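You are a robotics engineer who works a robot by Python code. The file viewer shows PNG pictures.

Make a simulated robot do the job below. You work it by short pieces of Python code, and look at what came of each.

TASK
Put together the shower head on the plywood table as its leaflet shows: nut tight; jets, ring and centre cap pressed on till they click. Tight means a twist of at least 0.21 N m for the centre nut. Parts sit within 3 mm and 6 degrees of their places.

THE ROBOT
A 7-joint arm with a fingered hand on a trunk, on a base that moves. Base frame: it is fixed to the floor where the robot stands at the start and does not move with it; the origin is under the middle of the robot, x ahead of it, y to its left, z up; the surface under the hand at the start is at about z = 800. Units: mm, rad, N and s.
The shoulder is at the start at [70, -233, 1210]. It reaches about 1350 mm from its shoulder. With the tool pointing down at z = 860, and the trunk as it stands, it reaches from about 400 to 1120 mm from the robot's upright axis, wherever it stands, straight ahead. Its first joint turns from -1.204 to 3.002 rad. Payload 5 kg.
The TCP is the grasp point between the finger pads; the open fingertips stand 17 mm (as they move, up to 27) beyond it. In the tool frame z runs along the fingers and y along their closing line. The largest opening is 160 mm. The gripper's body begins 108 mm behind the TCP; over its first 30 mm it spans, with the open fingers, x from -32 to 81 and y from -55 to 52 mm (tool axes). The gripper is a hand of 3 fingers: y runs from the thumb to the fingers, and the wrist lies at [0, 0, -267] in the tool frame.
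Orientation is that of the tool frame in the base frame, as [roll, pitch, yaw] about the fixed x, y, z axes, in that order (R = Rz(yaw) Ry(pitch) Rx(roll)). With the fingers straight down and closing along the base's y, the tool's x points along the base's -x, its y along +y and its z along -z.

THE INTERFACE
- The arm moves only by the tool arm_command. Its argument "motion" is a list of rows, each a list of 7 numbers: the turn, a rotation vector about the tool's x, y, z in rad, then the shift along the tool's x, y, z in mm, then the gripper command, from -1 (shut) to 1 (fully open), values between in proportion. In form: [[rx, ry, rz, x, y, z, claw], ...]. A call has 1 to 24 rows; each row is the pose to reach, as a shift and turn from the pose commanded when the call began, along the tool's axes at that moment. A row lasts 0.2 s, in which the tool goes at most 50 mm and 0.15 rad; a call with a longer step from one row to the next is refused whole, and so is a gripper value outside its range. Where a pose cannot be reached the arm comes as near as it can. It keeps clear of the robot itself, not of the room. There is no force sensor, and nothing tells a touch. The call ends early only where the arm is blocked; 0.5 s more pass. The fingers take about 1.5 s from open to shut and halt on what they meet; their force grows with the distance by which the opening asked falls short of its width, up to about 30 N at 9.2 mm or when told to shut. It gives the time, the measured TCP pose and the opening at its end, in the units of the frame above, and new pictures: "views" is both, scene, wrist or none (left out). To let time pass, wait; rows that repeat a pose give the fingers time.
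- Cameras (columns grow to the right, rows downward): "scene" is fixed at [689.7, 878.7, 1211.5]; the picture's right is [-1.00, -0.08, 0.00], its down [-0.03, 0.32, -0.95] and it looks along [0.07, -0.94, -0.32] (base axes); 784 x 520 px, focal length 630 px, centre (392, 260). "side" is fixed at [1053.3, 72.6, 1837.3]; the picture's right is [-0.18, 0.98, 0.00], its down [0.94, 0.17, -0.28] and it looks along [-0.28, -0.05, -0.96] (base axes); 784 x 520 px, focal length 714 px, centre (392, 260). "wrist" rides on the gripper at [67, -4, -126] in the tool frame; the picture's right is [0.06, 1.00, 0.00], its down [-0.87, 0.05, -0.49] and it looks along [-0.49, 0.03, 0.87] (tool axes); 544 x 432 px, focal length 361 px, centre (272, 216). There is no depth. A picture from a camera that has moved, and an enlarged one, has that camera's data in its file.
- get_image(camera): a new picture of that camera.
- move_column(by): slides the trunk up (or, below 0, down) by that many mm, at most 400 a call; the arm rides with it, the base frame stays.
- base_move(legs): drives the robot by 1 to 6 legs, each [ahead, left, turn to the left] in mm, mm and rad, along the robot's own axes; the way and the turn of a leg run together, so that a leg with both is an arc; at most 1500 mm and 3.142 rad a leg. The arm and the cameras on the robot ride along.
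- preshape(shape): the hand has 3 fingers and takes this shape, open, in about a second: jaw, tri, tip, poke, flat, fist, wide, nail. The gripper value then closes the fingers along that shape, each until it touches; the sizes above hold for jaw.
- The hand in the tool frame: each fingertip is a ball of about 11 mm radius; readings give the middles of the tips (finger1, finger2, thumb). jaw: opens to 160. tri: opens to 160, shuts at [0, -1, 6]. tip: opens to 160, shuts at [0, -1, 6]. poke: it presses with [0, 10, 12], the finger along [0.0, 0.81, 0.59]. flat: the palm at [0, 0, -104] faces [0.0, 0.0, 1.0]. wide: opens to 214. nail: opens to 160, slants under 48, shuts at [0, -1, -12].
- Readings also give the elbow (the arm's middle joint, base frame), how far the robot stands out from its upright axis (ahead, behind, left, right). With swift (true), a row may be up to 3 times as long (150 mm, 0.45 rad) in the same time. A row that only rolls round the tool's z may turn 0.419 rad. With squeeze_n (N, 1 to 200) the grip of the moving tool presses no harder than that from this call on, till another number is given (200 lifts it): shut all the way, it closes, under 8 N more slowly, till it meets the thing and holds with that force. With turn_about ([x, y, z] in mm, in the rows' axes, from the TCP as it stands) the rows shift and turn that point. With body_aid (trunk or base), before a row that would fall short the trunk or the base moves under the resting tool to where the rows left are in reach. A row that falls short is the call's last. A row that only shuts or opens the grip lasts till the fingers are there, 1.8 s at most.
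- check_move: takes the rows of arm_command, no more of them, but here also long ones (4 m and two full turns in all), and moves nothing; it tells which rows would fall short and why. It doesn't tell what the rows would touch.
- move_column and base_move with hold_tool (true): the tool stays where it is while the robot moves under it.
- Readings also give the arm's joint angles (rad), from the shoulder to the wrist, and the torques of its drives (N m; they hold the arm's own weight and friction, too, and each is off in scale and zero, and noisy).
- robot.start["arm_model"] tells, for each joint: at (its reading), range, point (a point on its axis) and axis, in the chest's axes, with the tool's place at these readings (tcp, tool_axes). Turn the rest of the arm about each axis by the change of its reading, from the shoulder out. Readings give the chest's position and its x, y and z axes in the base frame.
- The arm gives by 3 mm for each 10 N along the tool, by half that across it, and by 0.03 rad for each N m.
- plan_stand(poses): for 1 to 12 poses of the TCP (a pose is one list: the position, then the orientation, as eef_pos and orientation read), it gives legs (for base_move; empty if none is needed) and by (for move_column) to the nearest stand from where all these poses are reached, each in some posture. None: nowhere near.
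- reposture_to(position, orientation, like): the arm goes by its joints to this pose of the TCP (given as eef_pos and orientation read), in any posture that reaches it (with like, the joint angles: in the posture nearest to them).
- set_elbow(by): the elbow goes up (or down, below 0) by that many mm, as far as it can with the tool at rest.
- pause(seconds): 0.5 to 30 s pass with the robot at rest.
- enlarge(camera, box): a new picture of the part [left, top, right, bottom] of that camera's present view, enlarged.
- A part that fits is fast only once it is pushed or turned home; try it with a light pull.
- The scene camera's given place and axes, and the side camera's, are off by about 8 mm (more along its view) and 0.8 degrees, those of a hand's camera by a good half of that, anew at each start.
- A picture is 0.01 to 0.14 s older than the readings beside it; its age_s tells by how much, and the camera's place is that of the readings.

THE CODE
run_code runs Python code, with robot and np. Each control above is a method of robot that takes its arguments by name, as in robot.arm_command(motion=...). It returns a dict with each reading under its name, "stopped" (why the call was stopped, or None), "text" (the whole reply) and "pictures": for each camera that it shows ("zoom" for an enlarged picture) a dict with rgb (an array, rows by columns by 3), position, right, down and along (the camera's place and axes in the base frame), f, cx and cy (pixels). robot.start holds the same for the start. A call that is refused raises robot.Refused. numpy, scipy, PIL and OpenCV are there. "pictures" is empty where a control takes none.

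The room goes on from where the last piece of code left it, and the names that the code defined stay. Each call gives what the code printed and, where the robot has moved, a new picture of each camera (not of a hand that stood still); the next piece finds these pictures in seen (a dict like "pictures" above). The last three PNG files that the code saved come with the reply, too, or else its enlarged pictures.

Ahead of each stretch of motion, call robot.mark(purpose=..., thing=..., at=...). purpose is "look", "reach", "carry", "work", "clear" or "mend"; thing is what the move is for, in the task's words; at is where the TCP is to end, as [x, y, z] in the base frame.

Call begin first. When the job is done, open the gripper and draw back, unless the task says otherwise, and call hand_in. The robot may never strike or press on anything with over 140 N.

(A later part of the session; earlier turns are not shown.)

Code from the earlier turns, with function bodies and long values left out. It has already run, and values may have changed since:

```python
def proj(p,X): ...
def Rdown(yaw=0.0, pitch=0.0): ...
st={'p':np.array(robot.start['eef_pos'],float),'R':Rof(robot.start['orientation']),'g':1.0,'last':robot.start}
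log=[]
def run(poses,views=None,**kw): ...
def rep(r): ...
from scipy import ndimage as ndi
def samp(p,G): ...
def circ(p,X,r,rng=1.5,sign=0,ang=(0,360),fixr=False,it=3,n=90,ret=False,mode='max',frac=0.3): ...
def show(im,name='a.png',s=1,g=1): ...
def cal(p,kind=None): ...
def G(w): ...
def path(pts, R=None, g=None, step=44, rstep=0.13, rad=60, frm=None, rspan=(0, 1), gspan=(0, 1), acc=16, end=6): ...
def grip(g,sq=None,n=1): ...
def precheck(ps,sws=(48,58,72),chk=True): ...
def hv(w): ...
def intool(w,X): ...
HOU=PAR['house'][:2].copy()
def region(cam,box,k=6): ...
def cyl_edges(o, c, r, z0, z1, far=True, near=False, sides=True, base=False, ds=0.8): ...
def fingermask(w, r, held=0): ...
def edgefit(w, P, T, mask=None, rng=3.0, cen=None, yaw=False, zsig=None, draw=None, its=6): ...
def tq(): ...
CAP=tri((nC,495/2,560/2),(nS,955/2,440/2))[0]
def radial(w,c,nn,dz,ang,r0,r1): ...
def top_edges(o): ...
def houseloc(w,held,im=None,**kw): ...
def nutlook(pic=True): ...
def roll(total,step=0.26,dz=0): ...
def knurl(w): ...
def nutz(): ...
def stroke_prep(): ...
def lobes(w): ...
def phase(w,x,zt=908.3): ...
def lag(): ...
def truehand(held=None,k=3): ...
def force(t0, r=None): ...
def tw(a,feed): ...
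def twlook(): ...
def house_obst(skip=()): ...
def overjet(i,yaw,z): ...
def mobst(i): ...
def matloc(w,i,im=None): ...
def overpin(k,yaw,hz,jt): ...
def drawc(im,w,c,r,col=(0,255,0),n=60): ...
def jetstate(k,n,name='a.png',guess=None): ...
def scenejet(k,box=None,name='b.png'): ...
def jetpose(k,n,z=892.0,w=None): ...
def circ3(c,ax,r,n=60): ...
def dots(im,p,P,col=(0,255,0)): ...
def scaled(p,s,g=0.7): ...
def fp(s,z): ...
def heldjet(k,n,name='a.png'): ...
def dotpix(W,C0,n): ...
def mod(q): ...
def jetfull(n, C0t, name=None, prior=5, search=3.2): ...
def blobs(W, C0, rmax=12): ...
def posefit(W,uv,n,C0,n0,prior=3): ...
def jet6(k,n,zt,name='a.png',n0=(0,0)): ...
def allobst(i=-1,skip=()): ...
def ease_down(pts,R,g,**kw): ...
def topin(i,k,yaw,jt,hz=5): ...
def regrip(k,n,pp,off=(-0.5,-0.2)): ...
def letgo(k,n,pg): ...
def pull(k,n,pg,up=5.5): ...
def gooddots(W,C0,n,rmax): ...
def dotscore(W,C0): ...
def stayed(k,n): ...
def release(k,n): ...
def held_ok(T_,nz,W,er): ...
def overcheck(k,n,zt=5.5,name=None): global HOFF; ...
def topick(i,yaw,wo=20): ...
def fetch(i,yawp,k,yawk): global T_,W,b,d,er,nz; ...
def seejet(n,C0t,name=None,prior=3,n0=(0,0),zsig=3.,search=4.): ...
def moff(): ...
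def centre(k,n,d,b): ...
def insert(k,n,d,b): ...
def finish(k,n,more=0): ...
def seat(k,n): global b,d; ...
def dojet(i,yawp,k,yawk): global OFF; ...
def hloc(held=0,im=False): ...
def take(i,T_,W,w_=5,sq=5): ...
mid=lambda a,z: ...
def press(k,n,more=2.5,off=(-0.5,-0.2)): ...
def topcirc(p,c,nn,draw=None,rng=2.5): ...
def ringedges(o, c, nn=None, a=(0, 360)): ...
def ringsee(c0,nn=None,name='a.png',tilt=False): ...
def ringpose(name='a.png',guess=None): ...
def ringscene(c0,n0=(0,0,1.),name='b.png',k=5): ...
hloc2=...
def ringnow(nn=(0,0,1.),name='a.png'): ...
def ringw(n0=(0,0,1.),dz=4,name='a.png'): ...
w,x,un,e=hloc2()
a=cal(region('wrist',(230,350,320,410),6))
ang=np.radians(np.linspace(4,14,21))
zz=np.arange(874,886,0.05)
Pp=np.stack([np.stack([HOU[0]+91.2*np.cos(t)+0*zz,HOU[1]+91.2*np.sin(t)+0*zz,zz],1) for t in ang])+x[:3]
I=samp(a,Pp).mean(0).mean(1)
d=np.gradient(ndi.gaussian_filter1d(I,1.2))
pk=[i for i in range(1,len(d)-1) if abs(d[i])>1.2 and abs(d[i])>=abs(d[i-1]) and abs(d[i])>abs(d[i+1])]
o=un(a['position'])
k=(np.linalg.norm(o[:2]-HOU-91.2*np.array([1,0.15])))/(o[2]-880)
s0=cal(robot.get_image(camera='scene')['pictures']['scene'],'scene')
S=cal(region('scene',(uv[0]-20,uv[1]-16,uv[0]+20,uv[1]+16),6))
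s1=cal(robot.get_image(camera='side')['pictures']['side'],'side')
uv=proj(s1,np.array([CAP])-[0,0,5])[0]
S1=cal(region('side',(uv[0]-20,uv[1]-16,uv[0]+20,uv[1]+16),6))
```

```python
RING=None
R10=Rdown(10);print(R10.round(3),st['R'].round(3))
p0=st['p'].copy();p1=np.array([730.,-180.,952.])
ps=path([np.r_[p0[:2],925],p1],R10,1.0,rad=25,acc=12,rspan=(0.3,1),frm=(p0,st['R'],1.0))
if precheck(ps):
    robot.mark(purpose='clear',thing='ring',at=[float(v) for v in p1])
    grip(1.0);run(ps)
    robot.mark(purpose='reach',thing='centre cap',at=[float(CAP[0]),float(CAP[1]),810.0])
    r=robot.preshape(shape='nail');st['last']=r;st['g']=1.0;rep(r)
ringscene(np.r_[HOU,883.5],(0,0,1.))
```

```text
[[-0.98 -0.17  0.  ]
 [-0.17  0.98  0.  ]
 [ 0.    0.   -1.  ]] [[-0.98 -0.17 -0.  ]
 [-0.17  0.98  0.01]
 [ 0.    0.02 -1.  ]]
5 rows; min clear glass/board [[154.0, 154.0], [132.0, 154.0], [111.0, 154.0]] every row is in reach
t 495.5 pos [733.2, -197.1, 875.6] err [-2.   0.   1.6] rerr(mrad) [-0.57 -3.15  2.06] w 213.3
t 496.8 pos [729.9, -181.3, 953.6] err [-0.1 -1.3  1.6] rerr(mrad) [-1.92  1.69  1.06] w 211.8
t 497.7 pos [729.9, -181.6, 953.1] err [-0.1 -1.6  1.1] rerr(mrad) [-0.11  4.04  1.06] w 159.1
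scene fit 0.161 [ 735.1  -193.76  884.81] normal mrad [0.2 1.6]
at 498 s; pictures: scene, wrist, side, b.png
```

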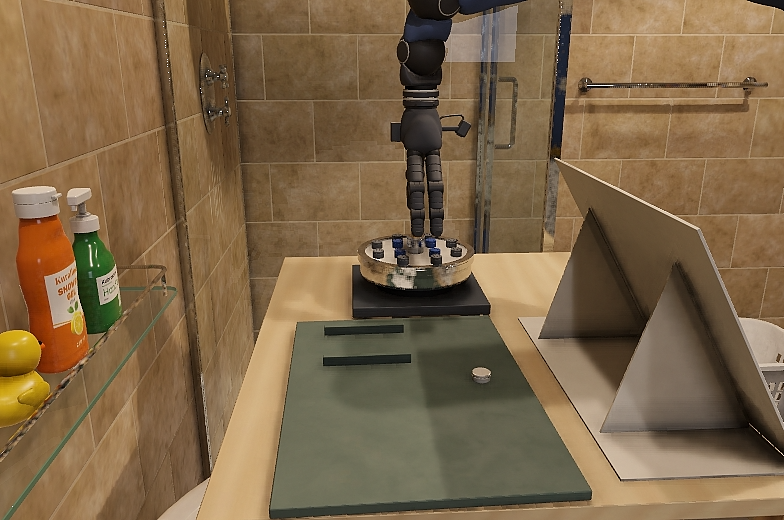

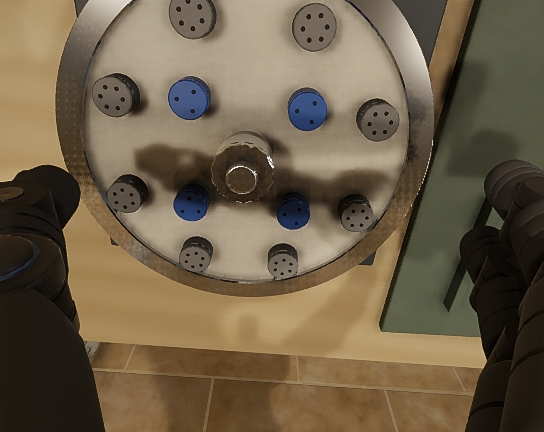

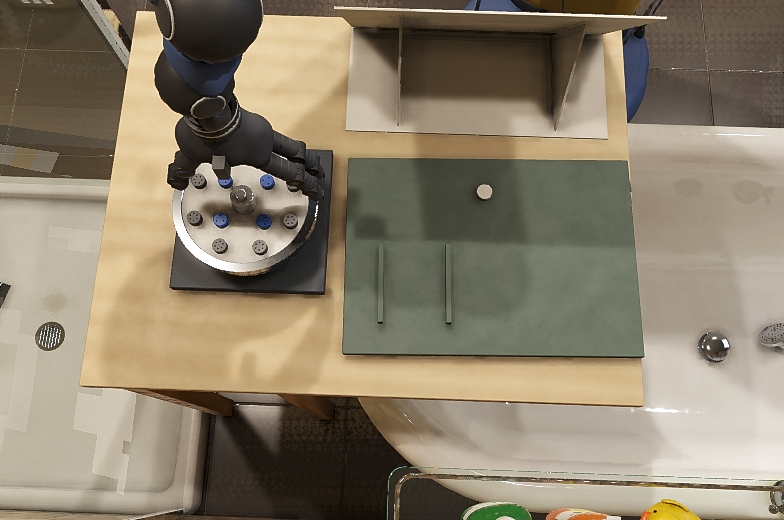

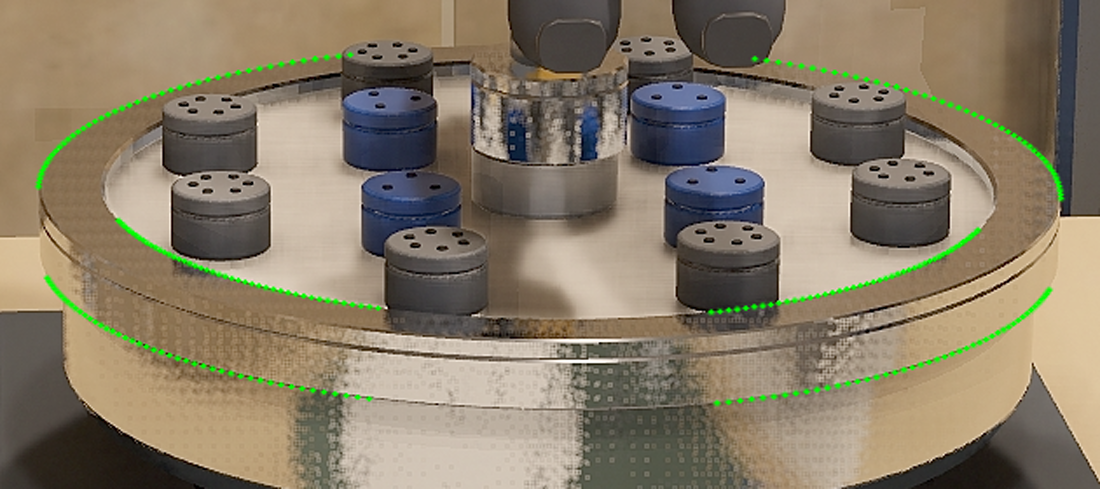

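```python
w,x,un,e=hloc2();print(x,e)
u=proj(w,(np.r_[HOU,912]+x[:3])[None])[0]/3
Wb=scaled(cal(region('wrist',(u[0]-44,u[1]-40,u[0]+44,u[1]+30),6)),2,0.8)
im=Wb['rgb'].copy()
for r0 in (7.1,):
    c,r_,e_=circ(Wb,np.r_[HOU,914]+x[:3],r0,0.8);print('boss top',un(c).round(2),round(r_,2),e_);dots(im,Wb,circ3(c,np.array([0,0,1.]),r_))
dots(im,Wb,circ3(np.r_[HOU,908.5]+x[:3],np.array([0,0,1.]),7.9),(255,255,0))
show(im,'a.png',0.9)
p1=np.r_[CAP[:2],842.]-R10@[0,2.0,0];p0=st['p']
ps=path([np.r_[p0[:2]*0.5+p1[:2]*0.5,950],np.r_[p1[:2],900],p1],R10,G(36),rad=60,acc=13,gspan=(0.05,0.55))
for p,R,g in ps: print(p.round(0),round((g+1)*80))
precheck(ps)
```

```text
[-0.27  0.44  1.57 -0.07] (0.036471829938134706, 428)
boss top [ 735.39 -198.67  914.  ] 6.77 0.04845711847453771
[ 726. -168.  952.] 160
[ 719. -144.  952.] 148
[ 708. -108.  951.] 124
[696. -67. 950.] 97
[684. -27. 947.] 69
[672.  13. 939.] 42
[660.  52. 927.] 36
[648.  91. 915.] 36
[638. 125. 893.] 36
[634. 139. 866.] 36
[633. 140. 848.] 36
[633. 140. 842.] 36
12 rows; min clear glass/board [[174.0, 70.0], [148.0, 70.0], [122.0, 70.0]] every row is in reach
at 498 s; pictures: scene, wrist, side, a.png
```

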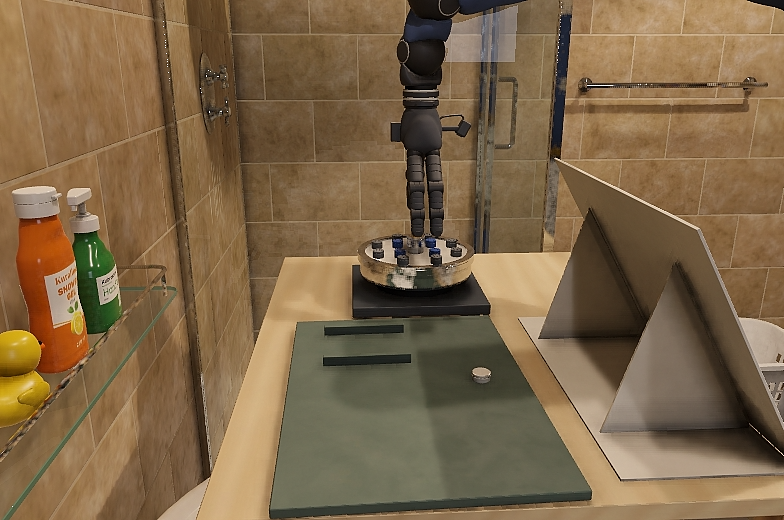

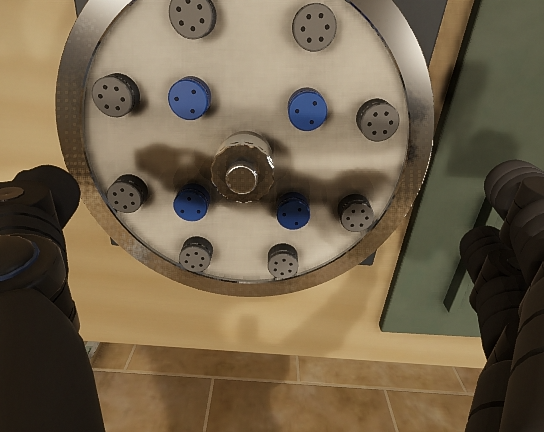

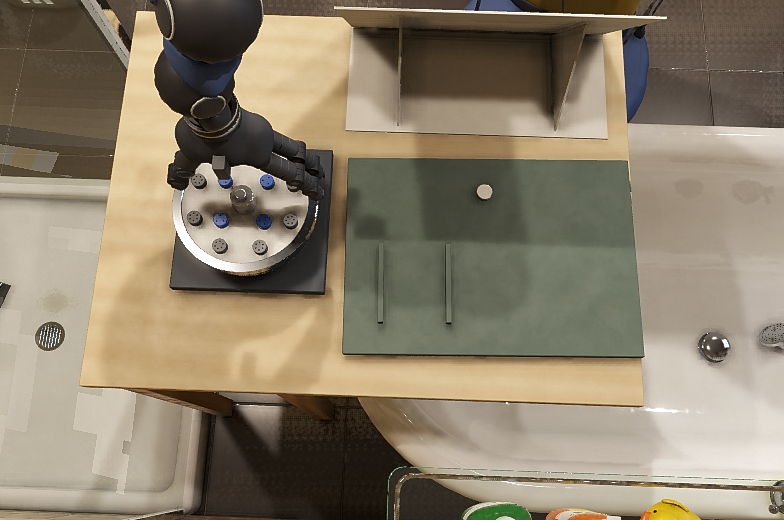

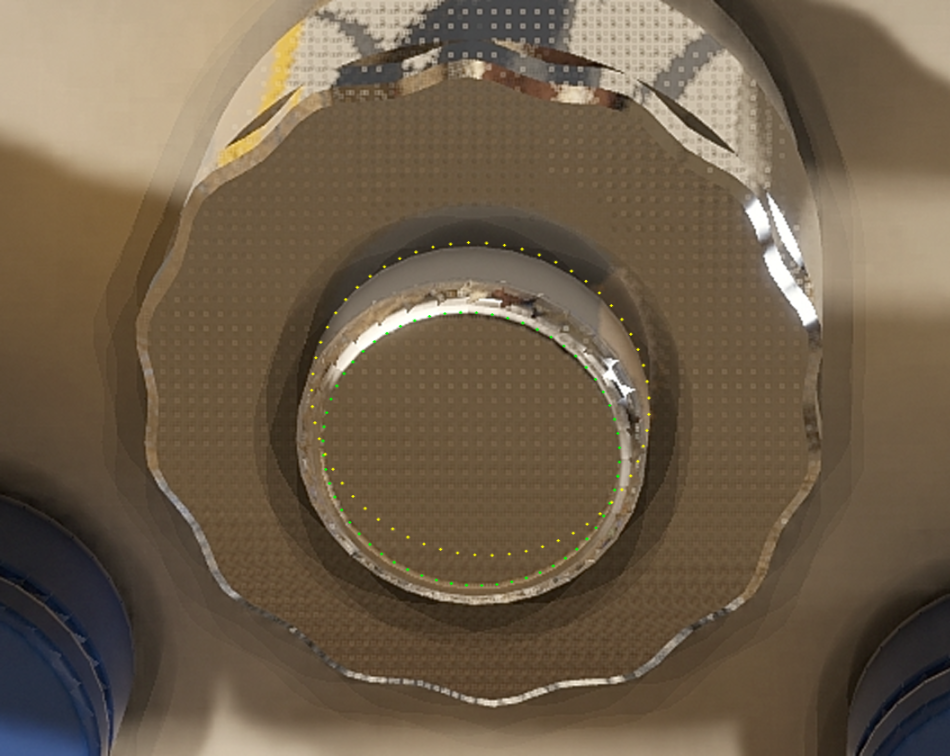

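```python
BOSS=np.array([735.39,-198.67,914.])
robot.mark(purpose='reach',thing='centre cap',at=[float(v) for v in p1-[0,0,32]])
r=run(ps);print(r['fingertips'])
def capsee(C0t=None,C0=None,name='a.png',n0=(0,0,1.),rng=3.0,tilt=False):
    w0=cal(robot.get_image(camera='wrist')['pictures']['wrist'],'wrist');h,R=hv(w0)
    if C0 is None: C0=h+R@np.asarray(C0t,float)
    u=proj(w0,C0[None])[0]
    W=scaled(cal(region('wrist',(u[0]-60,u[1]-50,u[0]+60,u[1]+44),6)),1.5,0.7)
    return W,C0
W,C0=capsee(C0=np.array(CAP));im=W['rgb'].copy()
E=cyl_edges(W['position'],C0,12.0,C0[2]-10.6,C0[2]-0.7,base=True,ds=0.5)
x,e,n_=edgefit(W,*E,rng=3,draw=im);print(x,e,n_,'cap in tool',intool(W,C0+x[:3]));show(im,'a.png')
```

```text
t 500.6 pos [634.5, 139.3, 842.8] err [ 1.2 -0.9  0.8] rerr(mrad) [-2.26  3.66  1.06] w 36.7
[[14.5, 28.3, -11.6], [-15.3, 27.7, -11.6], [0.3, -33.2, -12.3]]
[-1.3   0.16  1.32 -0.  ] 0.009234160835003766 168 cap in tool [ 1.07  2.9  19.  ]
at 501 s; pictures: scene, wrist, side, a.png
```

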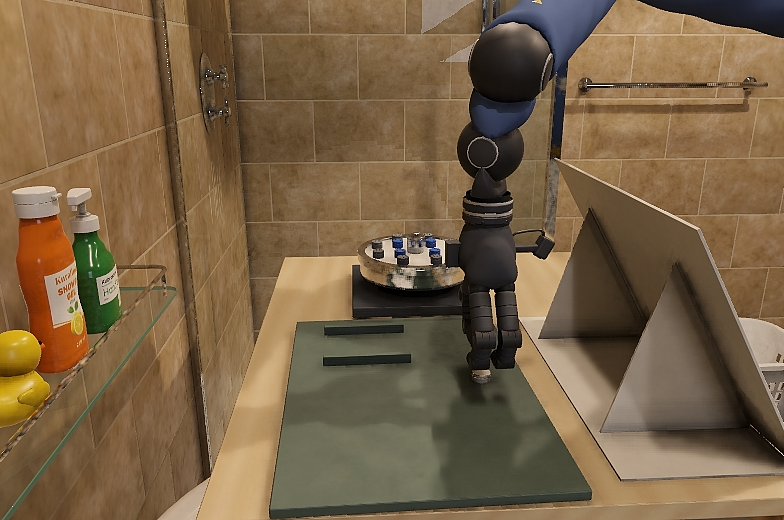

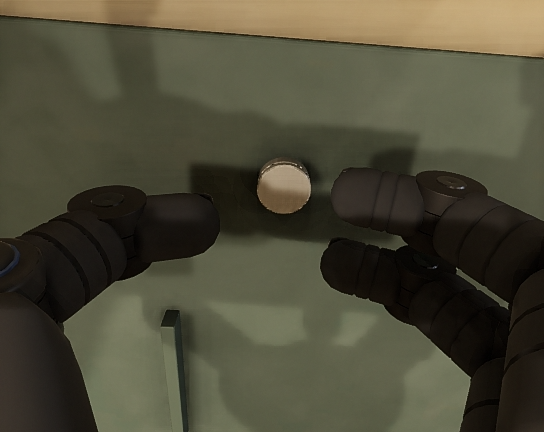

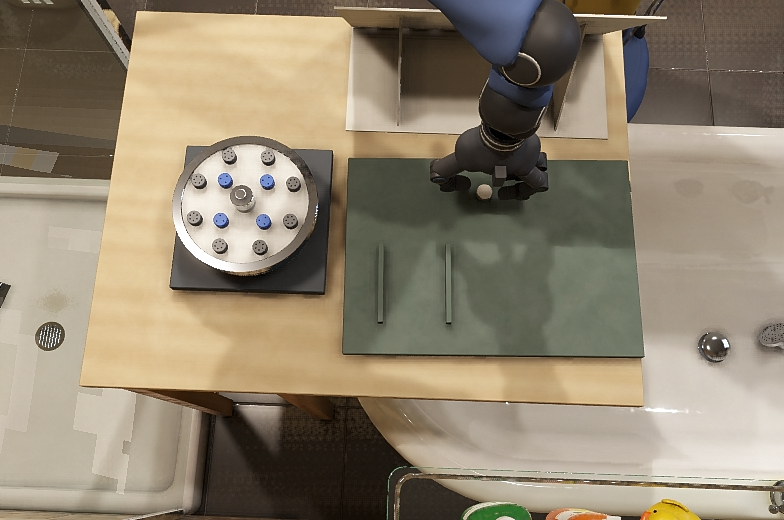

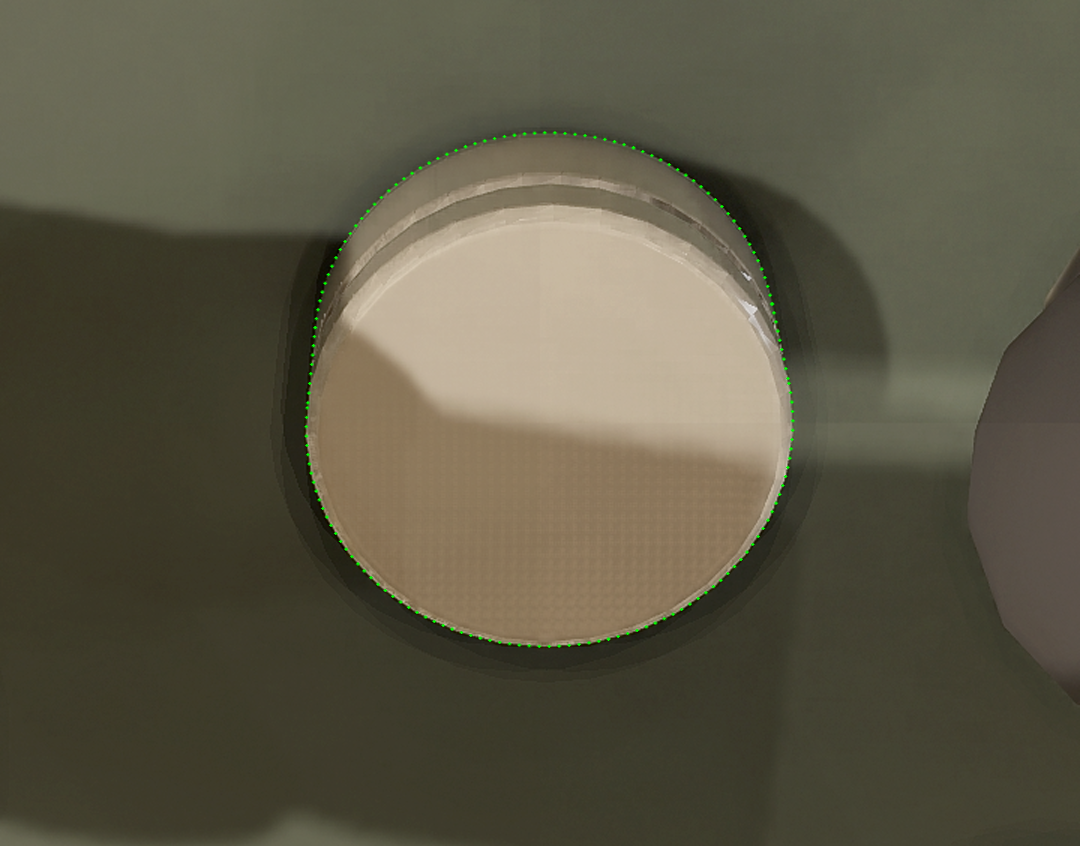

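```python
ct=intool(W,C0+x[:3]);R1=st['R']
p2=st['p']+R1@(ct-[0,1.8,-13.0])+np.array([0.5,-0.2,0])
print(p2)
robot.mark(purpose='reach',thing='centre cap',at=[float(v) for v in p2])
run([(p2+[0,0,18],R1,G(34)),(p2+[0,0,6],R1,G(32)),(p2,R1,G(31))])
r=grip(G(9),6);print(r['fingertips'])
def capfit(C0t,n0=(0,0,1.),name='a.png',rng=2.5):
    W,C0=capsee(C0t);im=W['rgb'].copy();mk=fingermask(W,st['last'])
    E=cyl_edges(W['position'],C0,12.0,C0[2]-10.6,C0[2]-0.7,base=True,ds=0.4)
    x,e,n_=edgefit(W,*E,rng=rng,draw=im,mask=mk);print('fit %.3f %d'%(e,n_),'cap in tool',intool(W,C0+x[:3]).round(2));show(im,name);return W,C0+x[:3]
W,Cc=capfit([0,1.8,-12.5])
```

```text
[632.55 140.9  810.  ]
t 501.6 pos [633.8, 139.6, 811.5] err [ 1.25 -1.3   1.5 ] rerr(mrad) [0.24 2.07 1.06] w 30.9
t 502.5 pos [633.0, 139.5, 809.5] err [ 0.45 -1.4  -0.5 ] rerr(mrad) [-0.11  4.04  1.06] w 21.3
[[14.9, 18.9, -13.2], [-16.1, 20.7, -13.8], [0.3, -21.3, -14.9]]
fit 0.010 138 cap in tool [  0.22   2.85 -14.06]
at 503 s; pictures: scene, wrist, side, a.png
```

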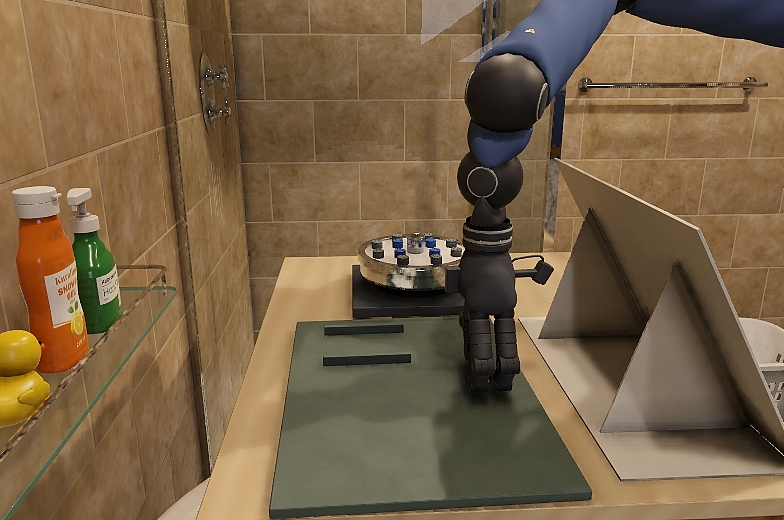

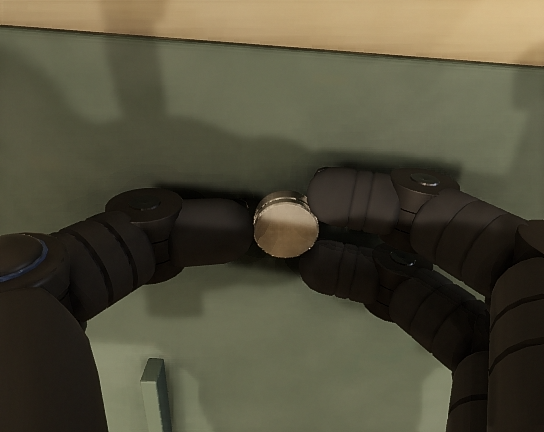

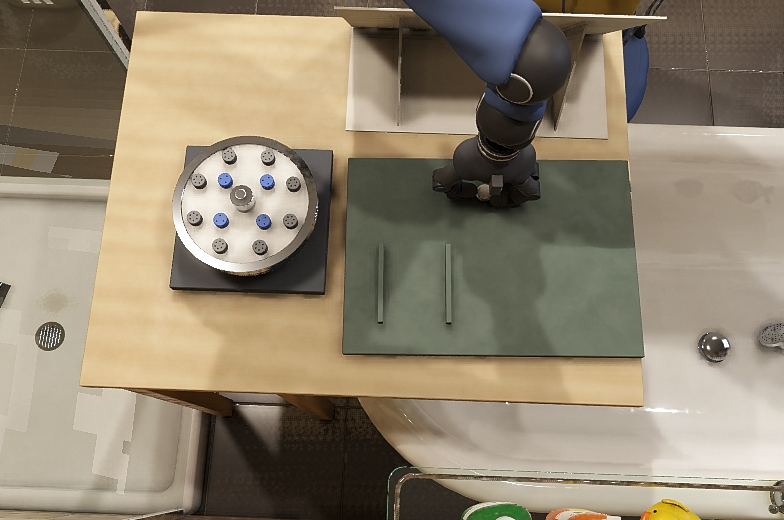

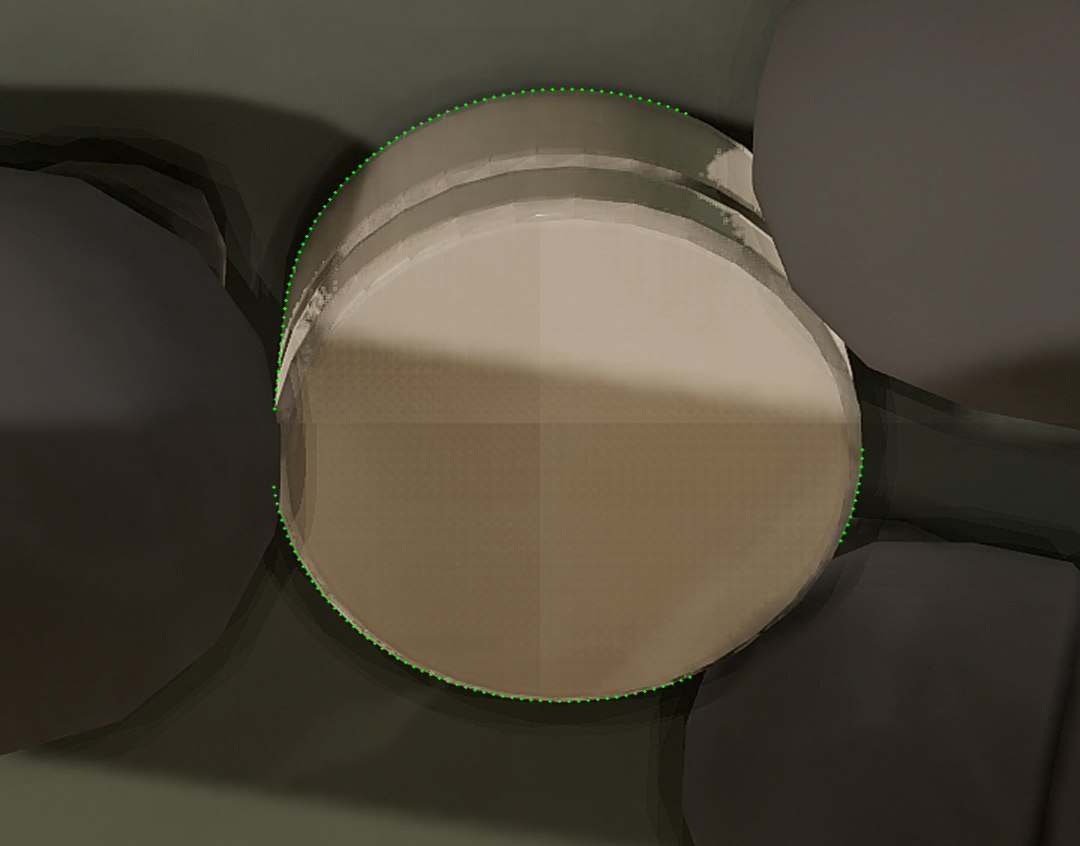

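```python
robot.mark(purpose='carry',thing='centre cap',at=[float(BOSS[0]),float(BOSS[1]),910.0])
p=st['p'].copy()
r=run([(p+[0,0,z],R1,G(9)) for z in (4,11,19,28)]);print(r['fingertips'])
W,Cc=capfit([0.2,2.4,-12.5])
```

```text
t 503.9 pos [631.3, 140.2, 837.8] err [-1.25 -0.7  -0.2 ] rerr(mrad) [0.24 2.07 1.06] w 15.2
[[15.2, 16.8, -12.0], [-14.6, 18.1, -12.0], [-0.1, -19.3, -13.4]]
fit 0.022 91 cap in tool [  0.22   2.77 -12.97]
at 504 s; pictures: scene, wrist, side, a.png
```

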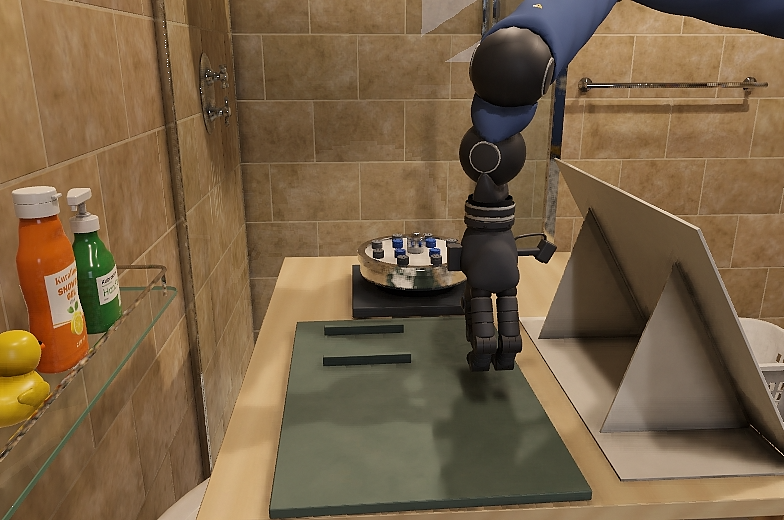

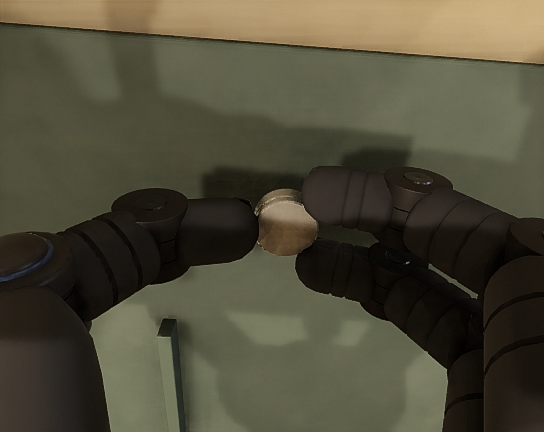

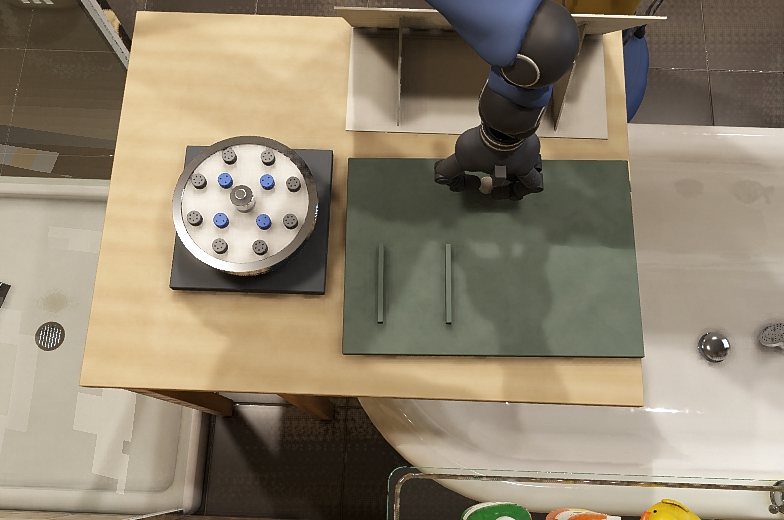

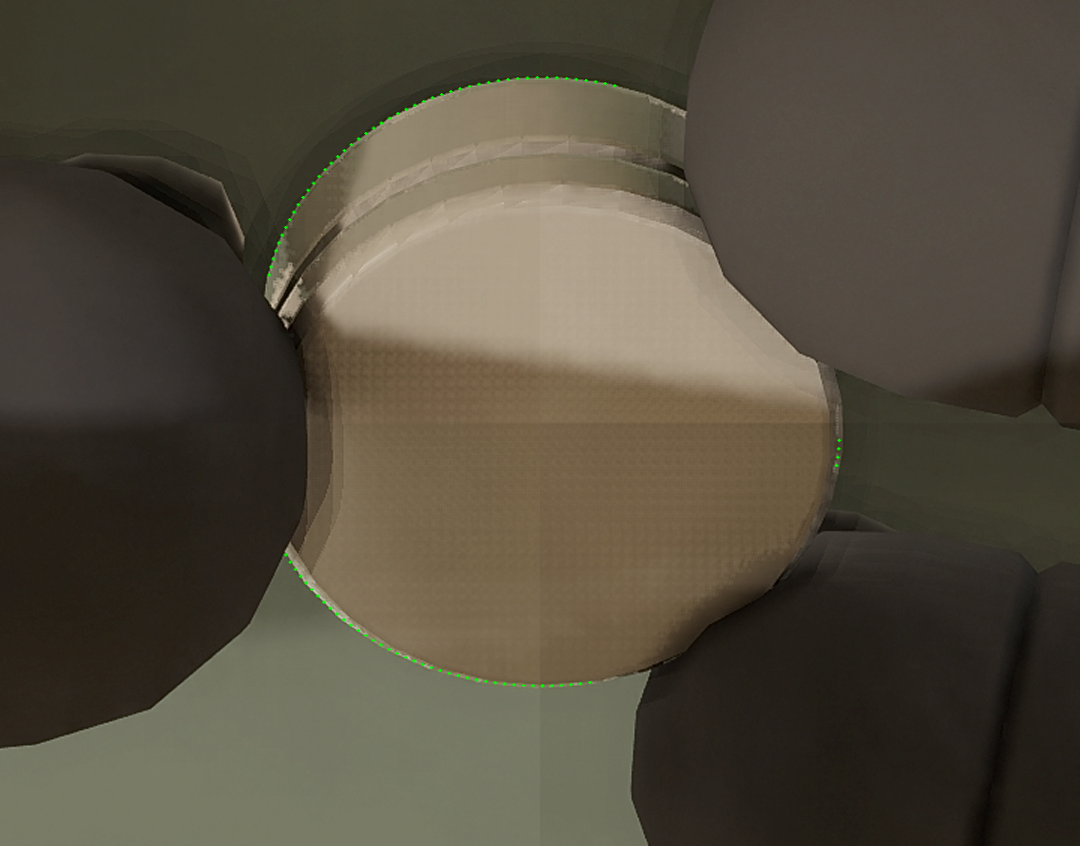

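```python
CT=intool(W,Cc);p0=st['p'].copy()
p3=BOSS+[0,0,11.3+5]-R1@CT-np.array([-0.7,-1.2,0.5])
ps=path([np.r_[p0[:2],895],np.r_[p0[:2]*0.5+p3[:2]*0.5,940],np.r_[p3[:2],940],p3+[0,0,6]],R1,None,rad=45,acc=12,end=8)+[(p3+[0,0,2],R1,st['g']),(p3,R1,st['g'])]
for p,R,g in ps: print(p.round(0),end=' ')
def capover(C0t,name='a.png'):
    w,x,un,e=hloc((np.array([0,2.5,-6.]),15));h=un(hv(w)[0])
    W,C=capfit(C0t,name=name,rng=2.0);ct=intool(W,C);hh,R=hv(w);c=un(hh+R@ct)
    print('house fit %.3f %d'%e,'cap foot - boss top',(c-BOSS-[0,0,11.3]).round(2),'hand-cmd',(h-st['p']).round(2));return c-BOSS-[0,0,11.3],h-st['p'],ct
if precheck(ps):
    robot.mark(purpose='carry',thing='centre cap',at=[float(v) for v in p3-[0,0,9]])
    r=run(ps);print(r['fingertips']);tq0=tq()
    b,ho,CT=capover(CT)
```

```text
[633. 141. 849.] [633. 138. 872.] [639. 118. 898.] [651.  81. 911.] [663.  42. 921.] [674.   4. 931.] [686. -35. 938.] [698. -75. 940.] [ 711. -114.  940.] [ 723. -154.  940.] [ 732. -183.  938.] [ 736. -199.  930.] [ 737. -200.  923.] [ 737. -200.  919.] [ 737. -200.  917.] 15 rows; min clear glass/board [[161.0, 69.0], [138.0, 69.0], [115.0, 69.0]] every row is in reach
t 507.9 pos [736.6, -199.8, 918.2] err [-0.19  0.36  1.37] rerr(mrad) [0.24 2.07 1.06] w 15.2
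[[15.2, 16.8, -12.0], [-14.6, 18.1, -12.0], [-0.1, -19.3, -13.4]]
fit 0.025 91 cap in tool [  0.04   2.77 -12.68]
house fit 0.003 249 cap foot - boss top [0.64 0.04 3.52] hand-cmd [-0.26 -1.21 -0.69]
at 508 s; pictures: scene, wrist, side, a.png
```

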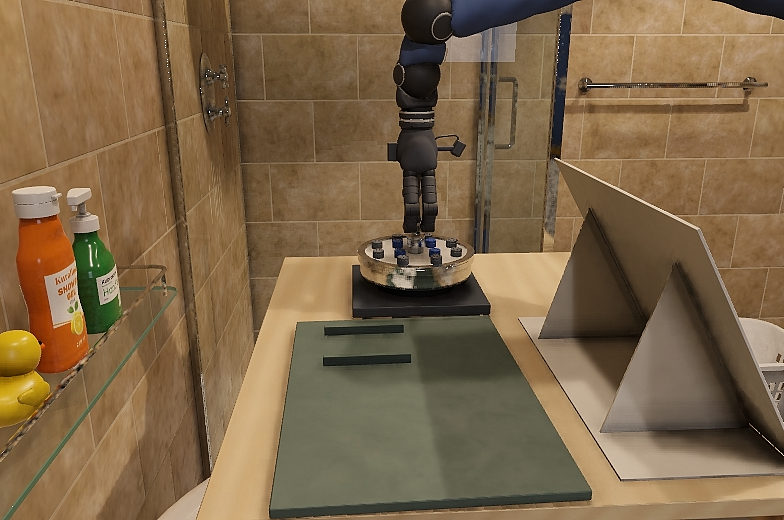

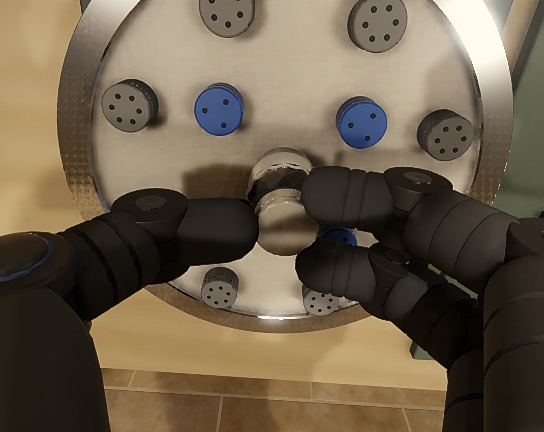

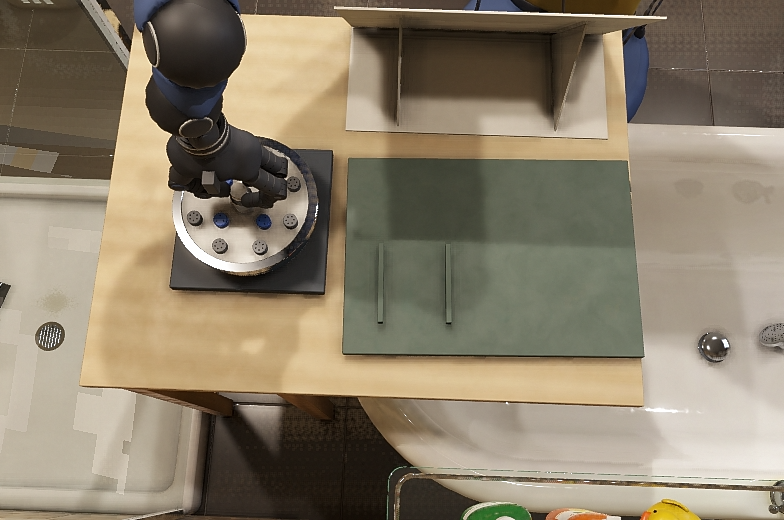

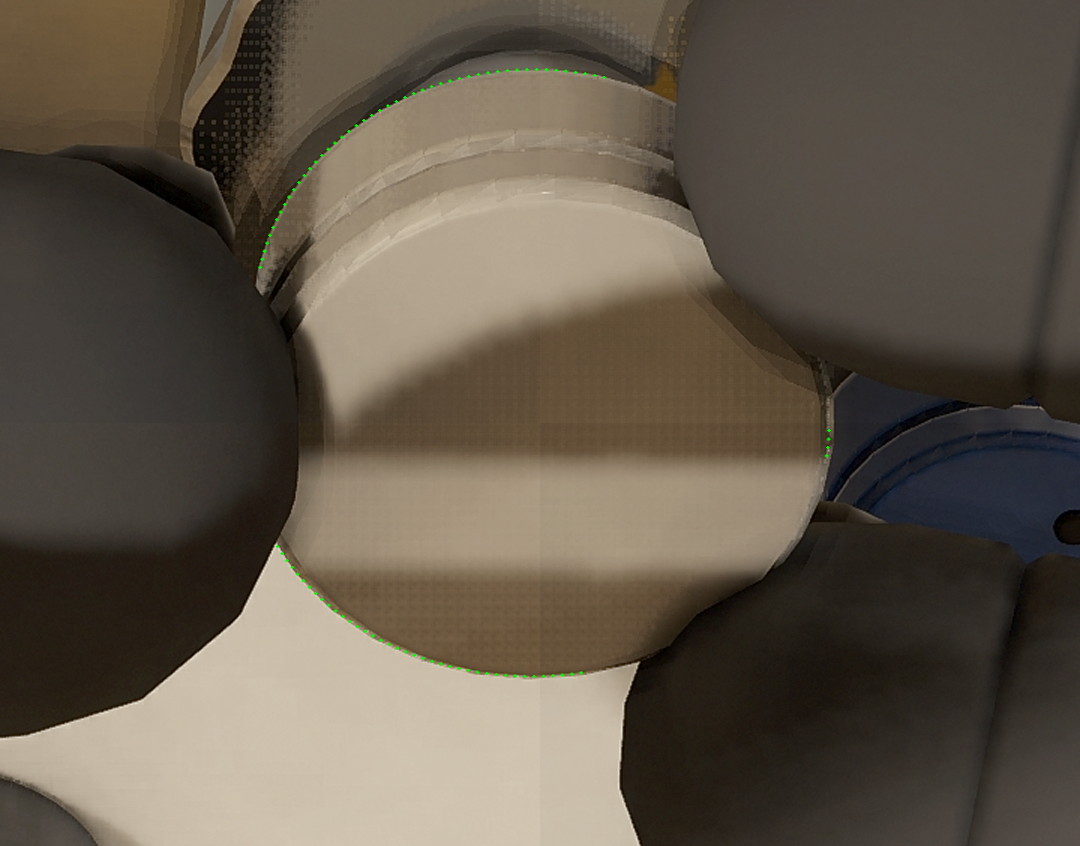

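```python
def scenecap(name='b.png',zs=()):
    s0=cal(robot.get_image(camera='scene')['pictures']['scene'],'scene');uv=proj(s0,(BOSS+[0,0,2])[None])[0]
    S=scaled(cal(region('scene',(uv[0]-24,uv[1]-18,uv[0]+24,uv[1]+20),6)),3.5,0.7);im=S['rgb'].copy()
    for z,r_ in zs: dots(im,S,circ3(np.r_[BOSS[:2],z],np.array([0,0,1.]),r_))
    show(im,name);return S
S=scenecap(zs=[(914,6.8),(917.5,12)])
```

```text
at 508 s; pictures: b.png
```

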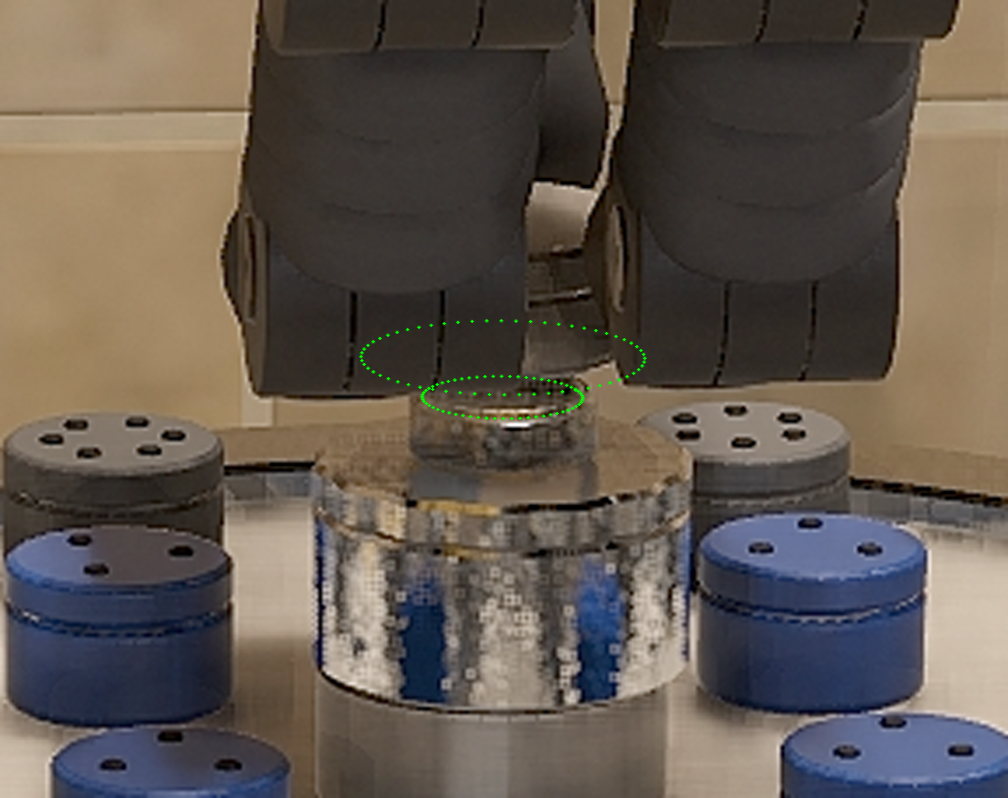

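```python
p0=st['p'].copy();d_=np.array([-0.35,-0.05,-8.0])
robot.mark(purpose='carry',thing='centre cap',at=[float(v) for v in p0+d_])
r=run([(p0+d_*[min(1,t*2),min(1,t*2),t],R1,st['g']) for t in (0.35,0.7,1.0)]);print(r['fingertips'],force(tq0).round(1))
b,ho,CT=capover(CT);S=scenecap(zs=[(908.5,12)])
```

```text
t 508.8 pos [736.6, -202.2, 909.6] err [ 0.16 -1.99  0.77] rerr(mrad) [-0.11  4.04  1.06] w 15.3
[[15.2, 16.8, -12.0], [-14.6, 18.1, -12.0], [-0.1, -19.3, -13.4]] [-2.4  0.9  1.1]
fit 0.028 91 cap in tool [ -0.02   2.74 -12.63]
house fit 0.021 249 cap foot - boss top [ 0.67 -0.12 -3.6 ] hand-cmd [ 0.04 -1.3   0.24]
at 509 s; pictures: scene, wrist, side, a.png, b.png
```

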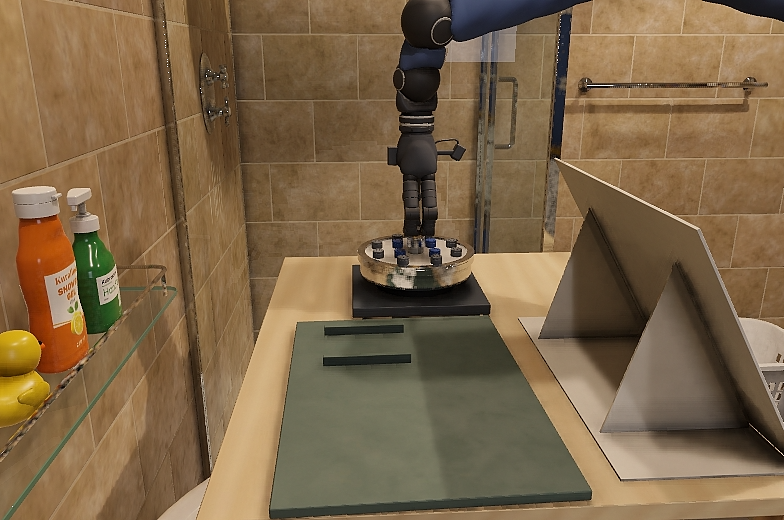

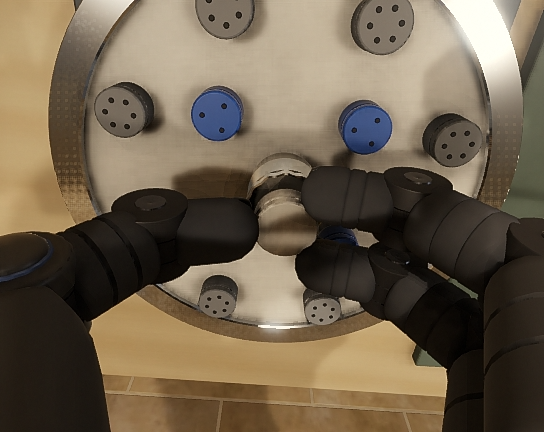

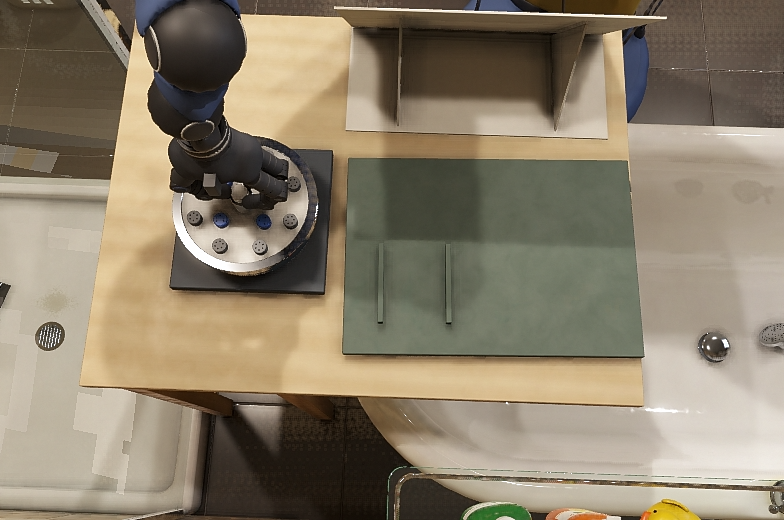

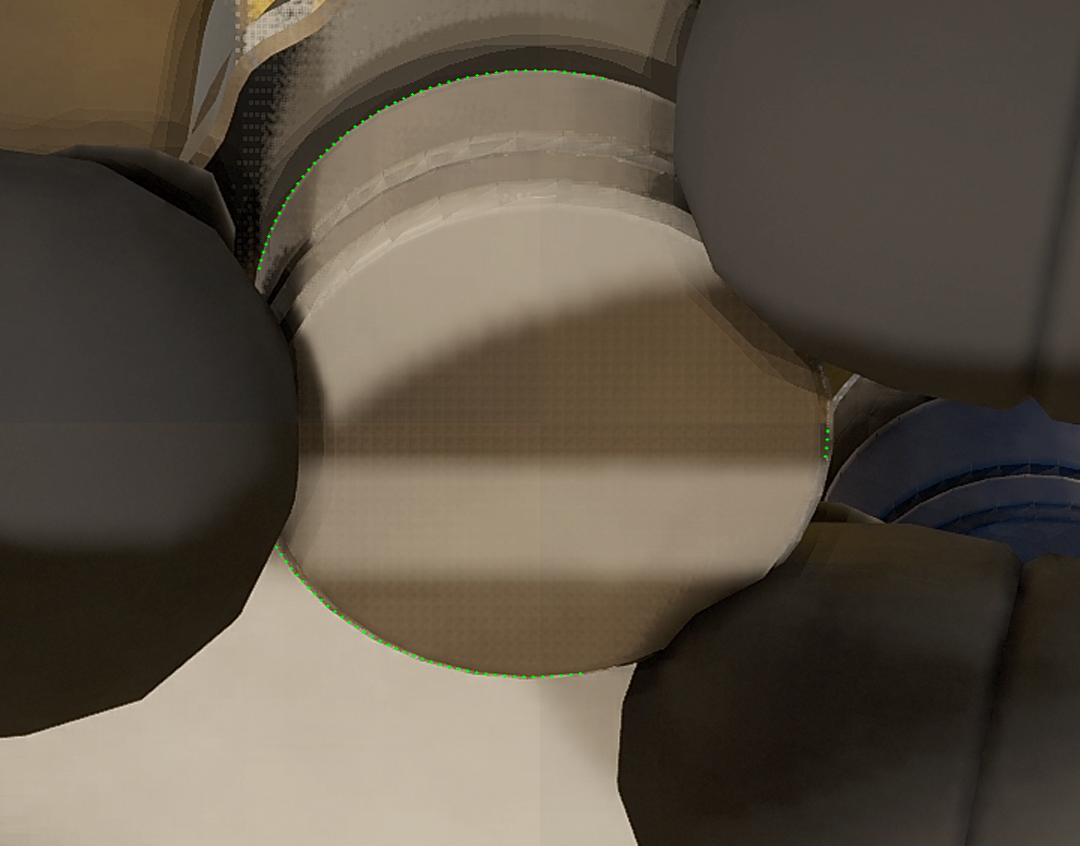

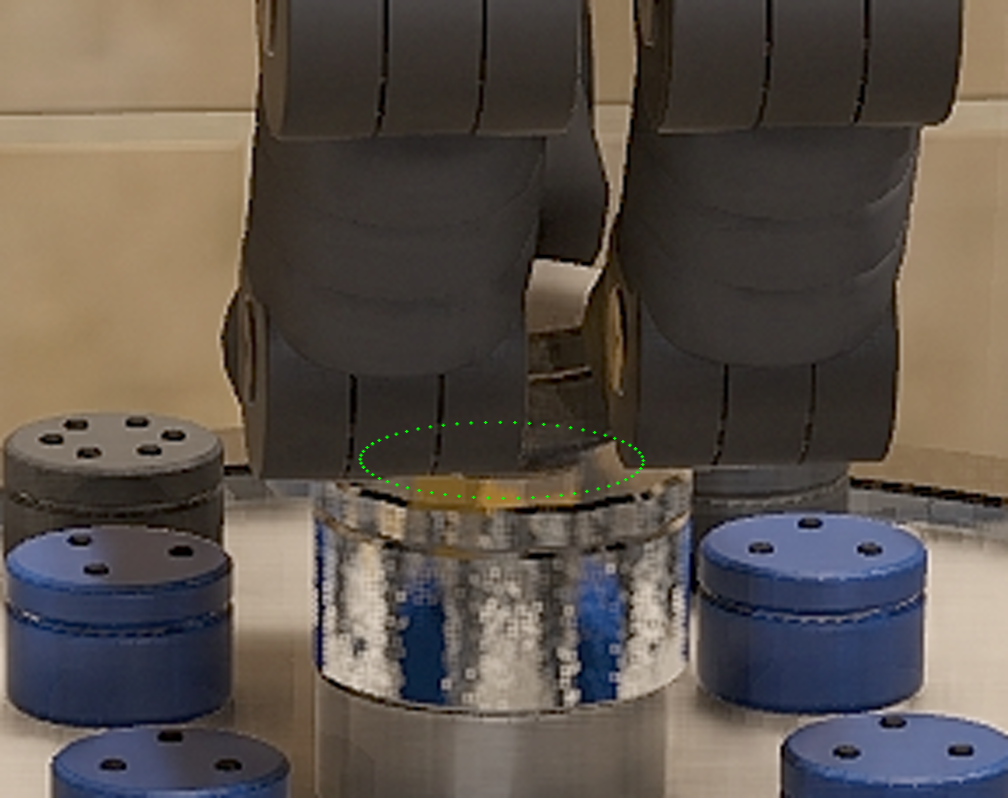

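```python
p0=st['p']-[0.3,0,2.5];off=np.array([-0.3,-1.2])
pp=np.r_[BOSS[:2]-off,918.3]-R1@[0,-5,0]
robot.mark(purpose='work',thing='centre cap',at=[float(v) for v in pp])
mid=lambda a,z:np.r_[p0[:2]*(1-a)+pp[:2]*a,pp[2]+z]
run([(p0,R1,st['g']),(p0,R1,G(25))])
r=run([(p0+[0,0,8],R1,G(25)),(mid(0.1,5),R1,G(25)),(mid(0.55,9),R1,G(18)),(mid(0.95,9.5),R1,-1),(mid(1,8),R1,-1)],squeeze_n=200);print(r['fingertips'])
w,x,un,e=hloc((np.array([0,-5,3.]),15));h=un(hv(w)[0]);print('hand',h.round(2),'-cmd',(h-st['p']).round(2),'boss in tool',(R1.T@(BOSS-h)).round(1))
S=scenecap(zs=[(919.8,11.3)])
show(cal(region('wrist',(200,140,370,290),5)),'a.png',1,0.6)
```

```text
t 510.1 pos [736.6, -200.8, 907.9] err [ 0.46 -0.59  1.57] rerr(mrad) [0.24 2.07 1.06] w 23.8
t 511.6 pos [734.1, -193.4, 925.9] err [-0.72 -0.85 -0.4 ] rerr(mrad) [0.24 2.07 1.06] w 4.1
[[15.1, 11.9, -10.6], [-15.9, 10.9, -12.3], [0.1, -15.5, -13.5]]
hand [ 734.39 -193.81  925.66] -cmd [-0.43 -1.27 -0.64] boss in tool [-0.1 -5.  11.7]
at 512 s; pictures: scene, wrist, side, b.png, a.png
```

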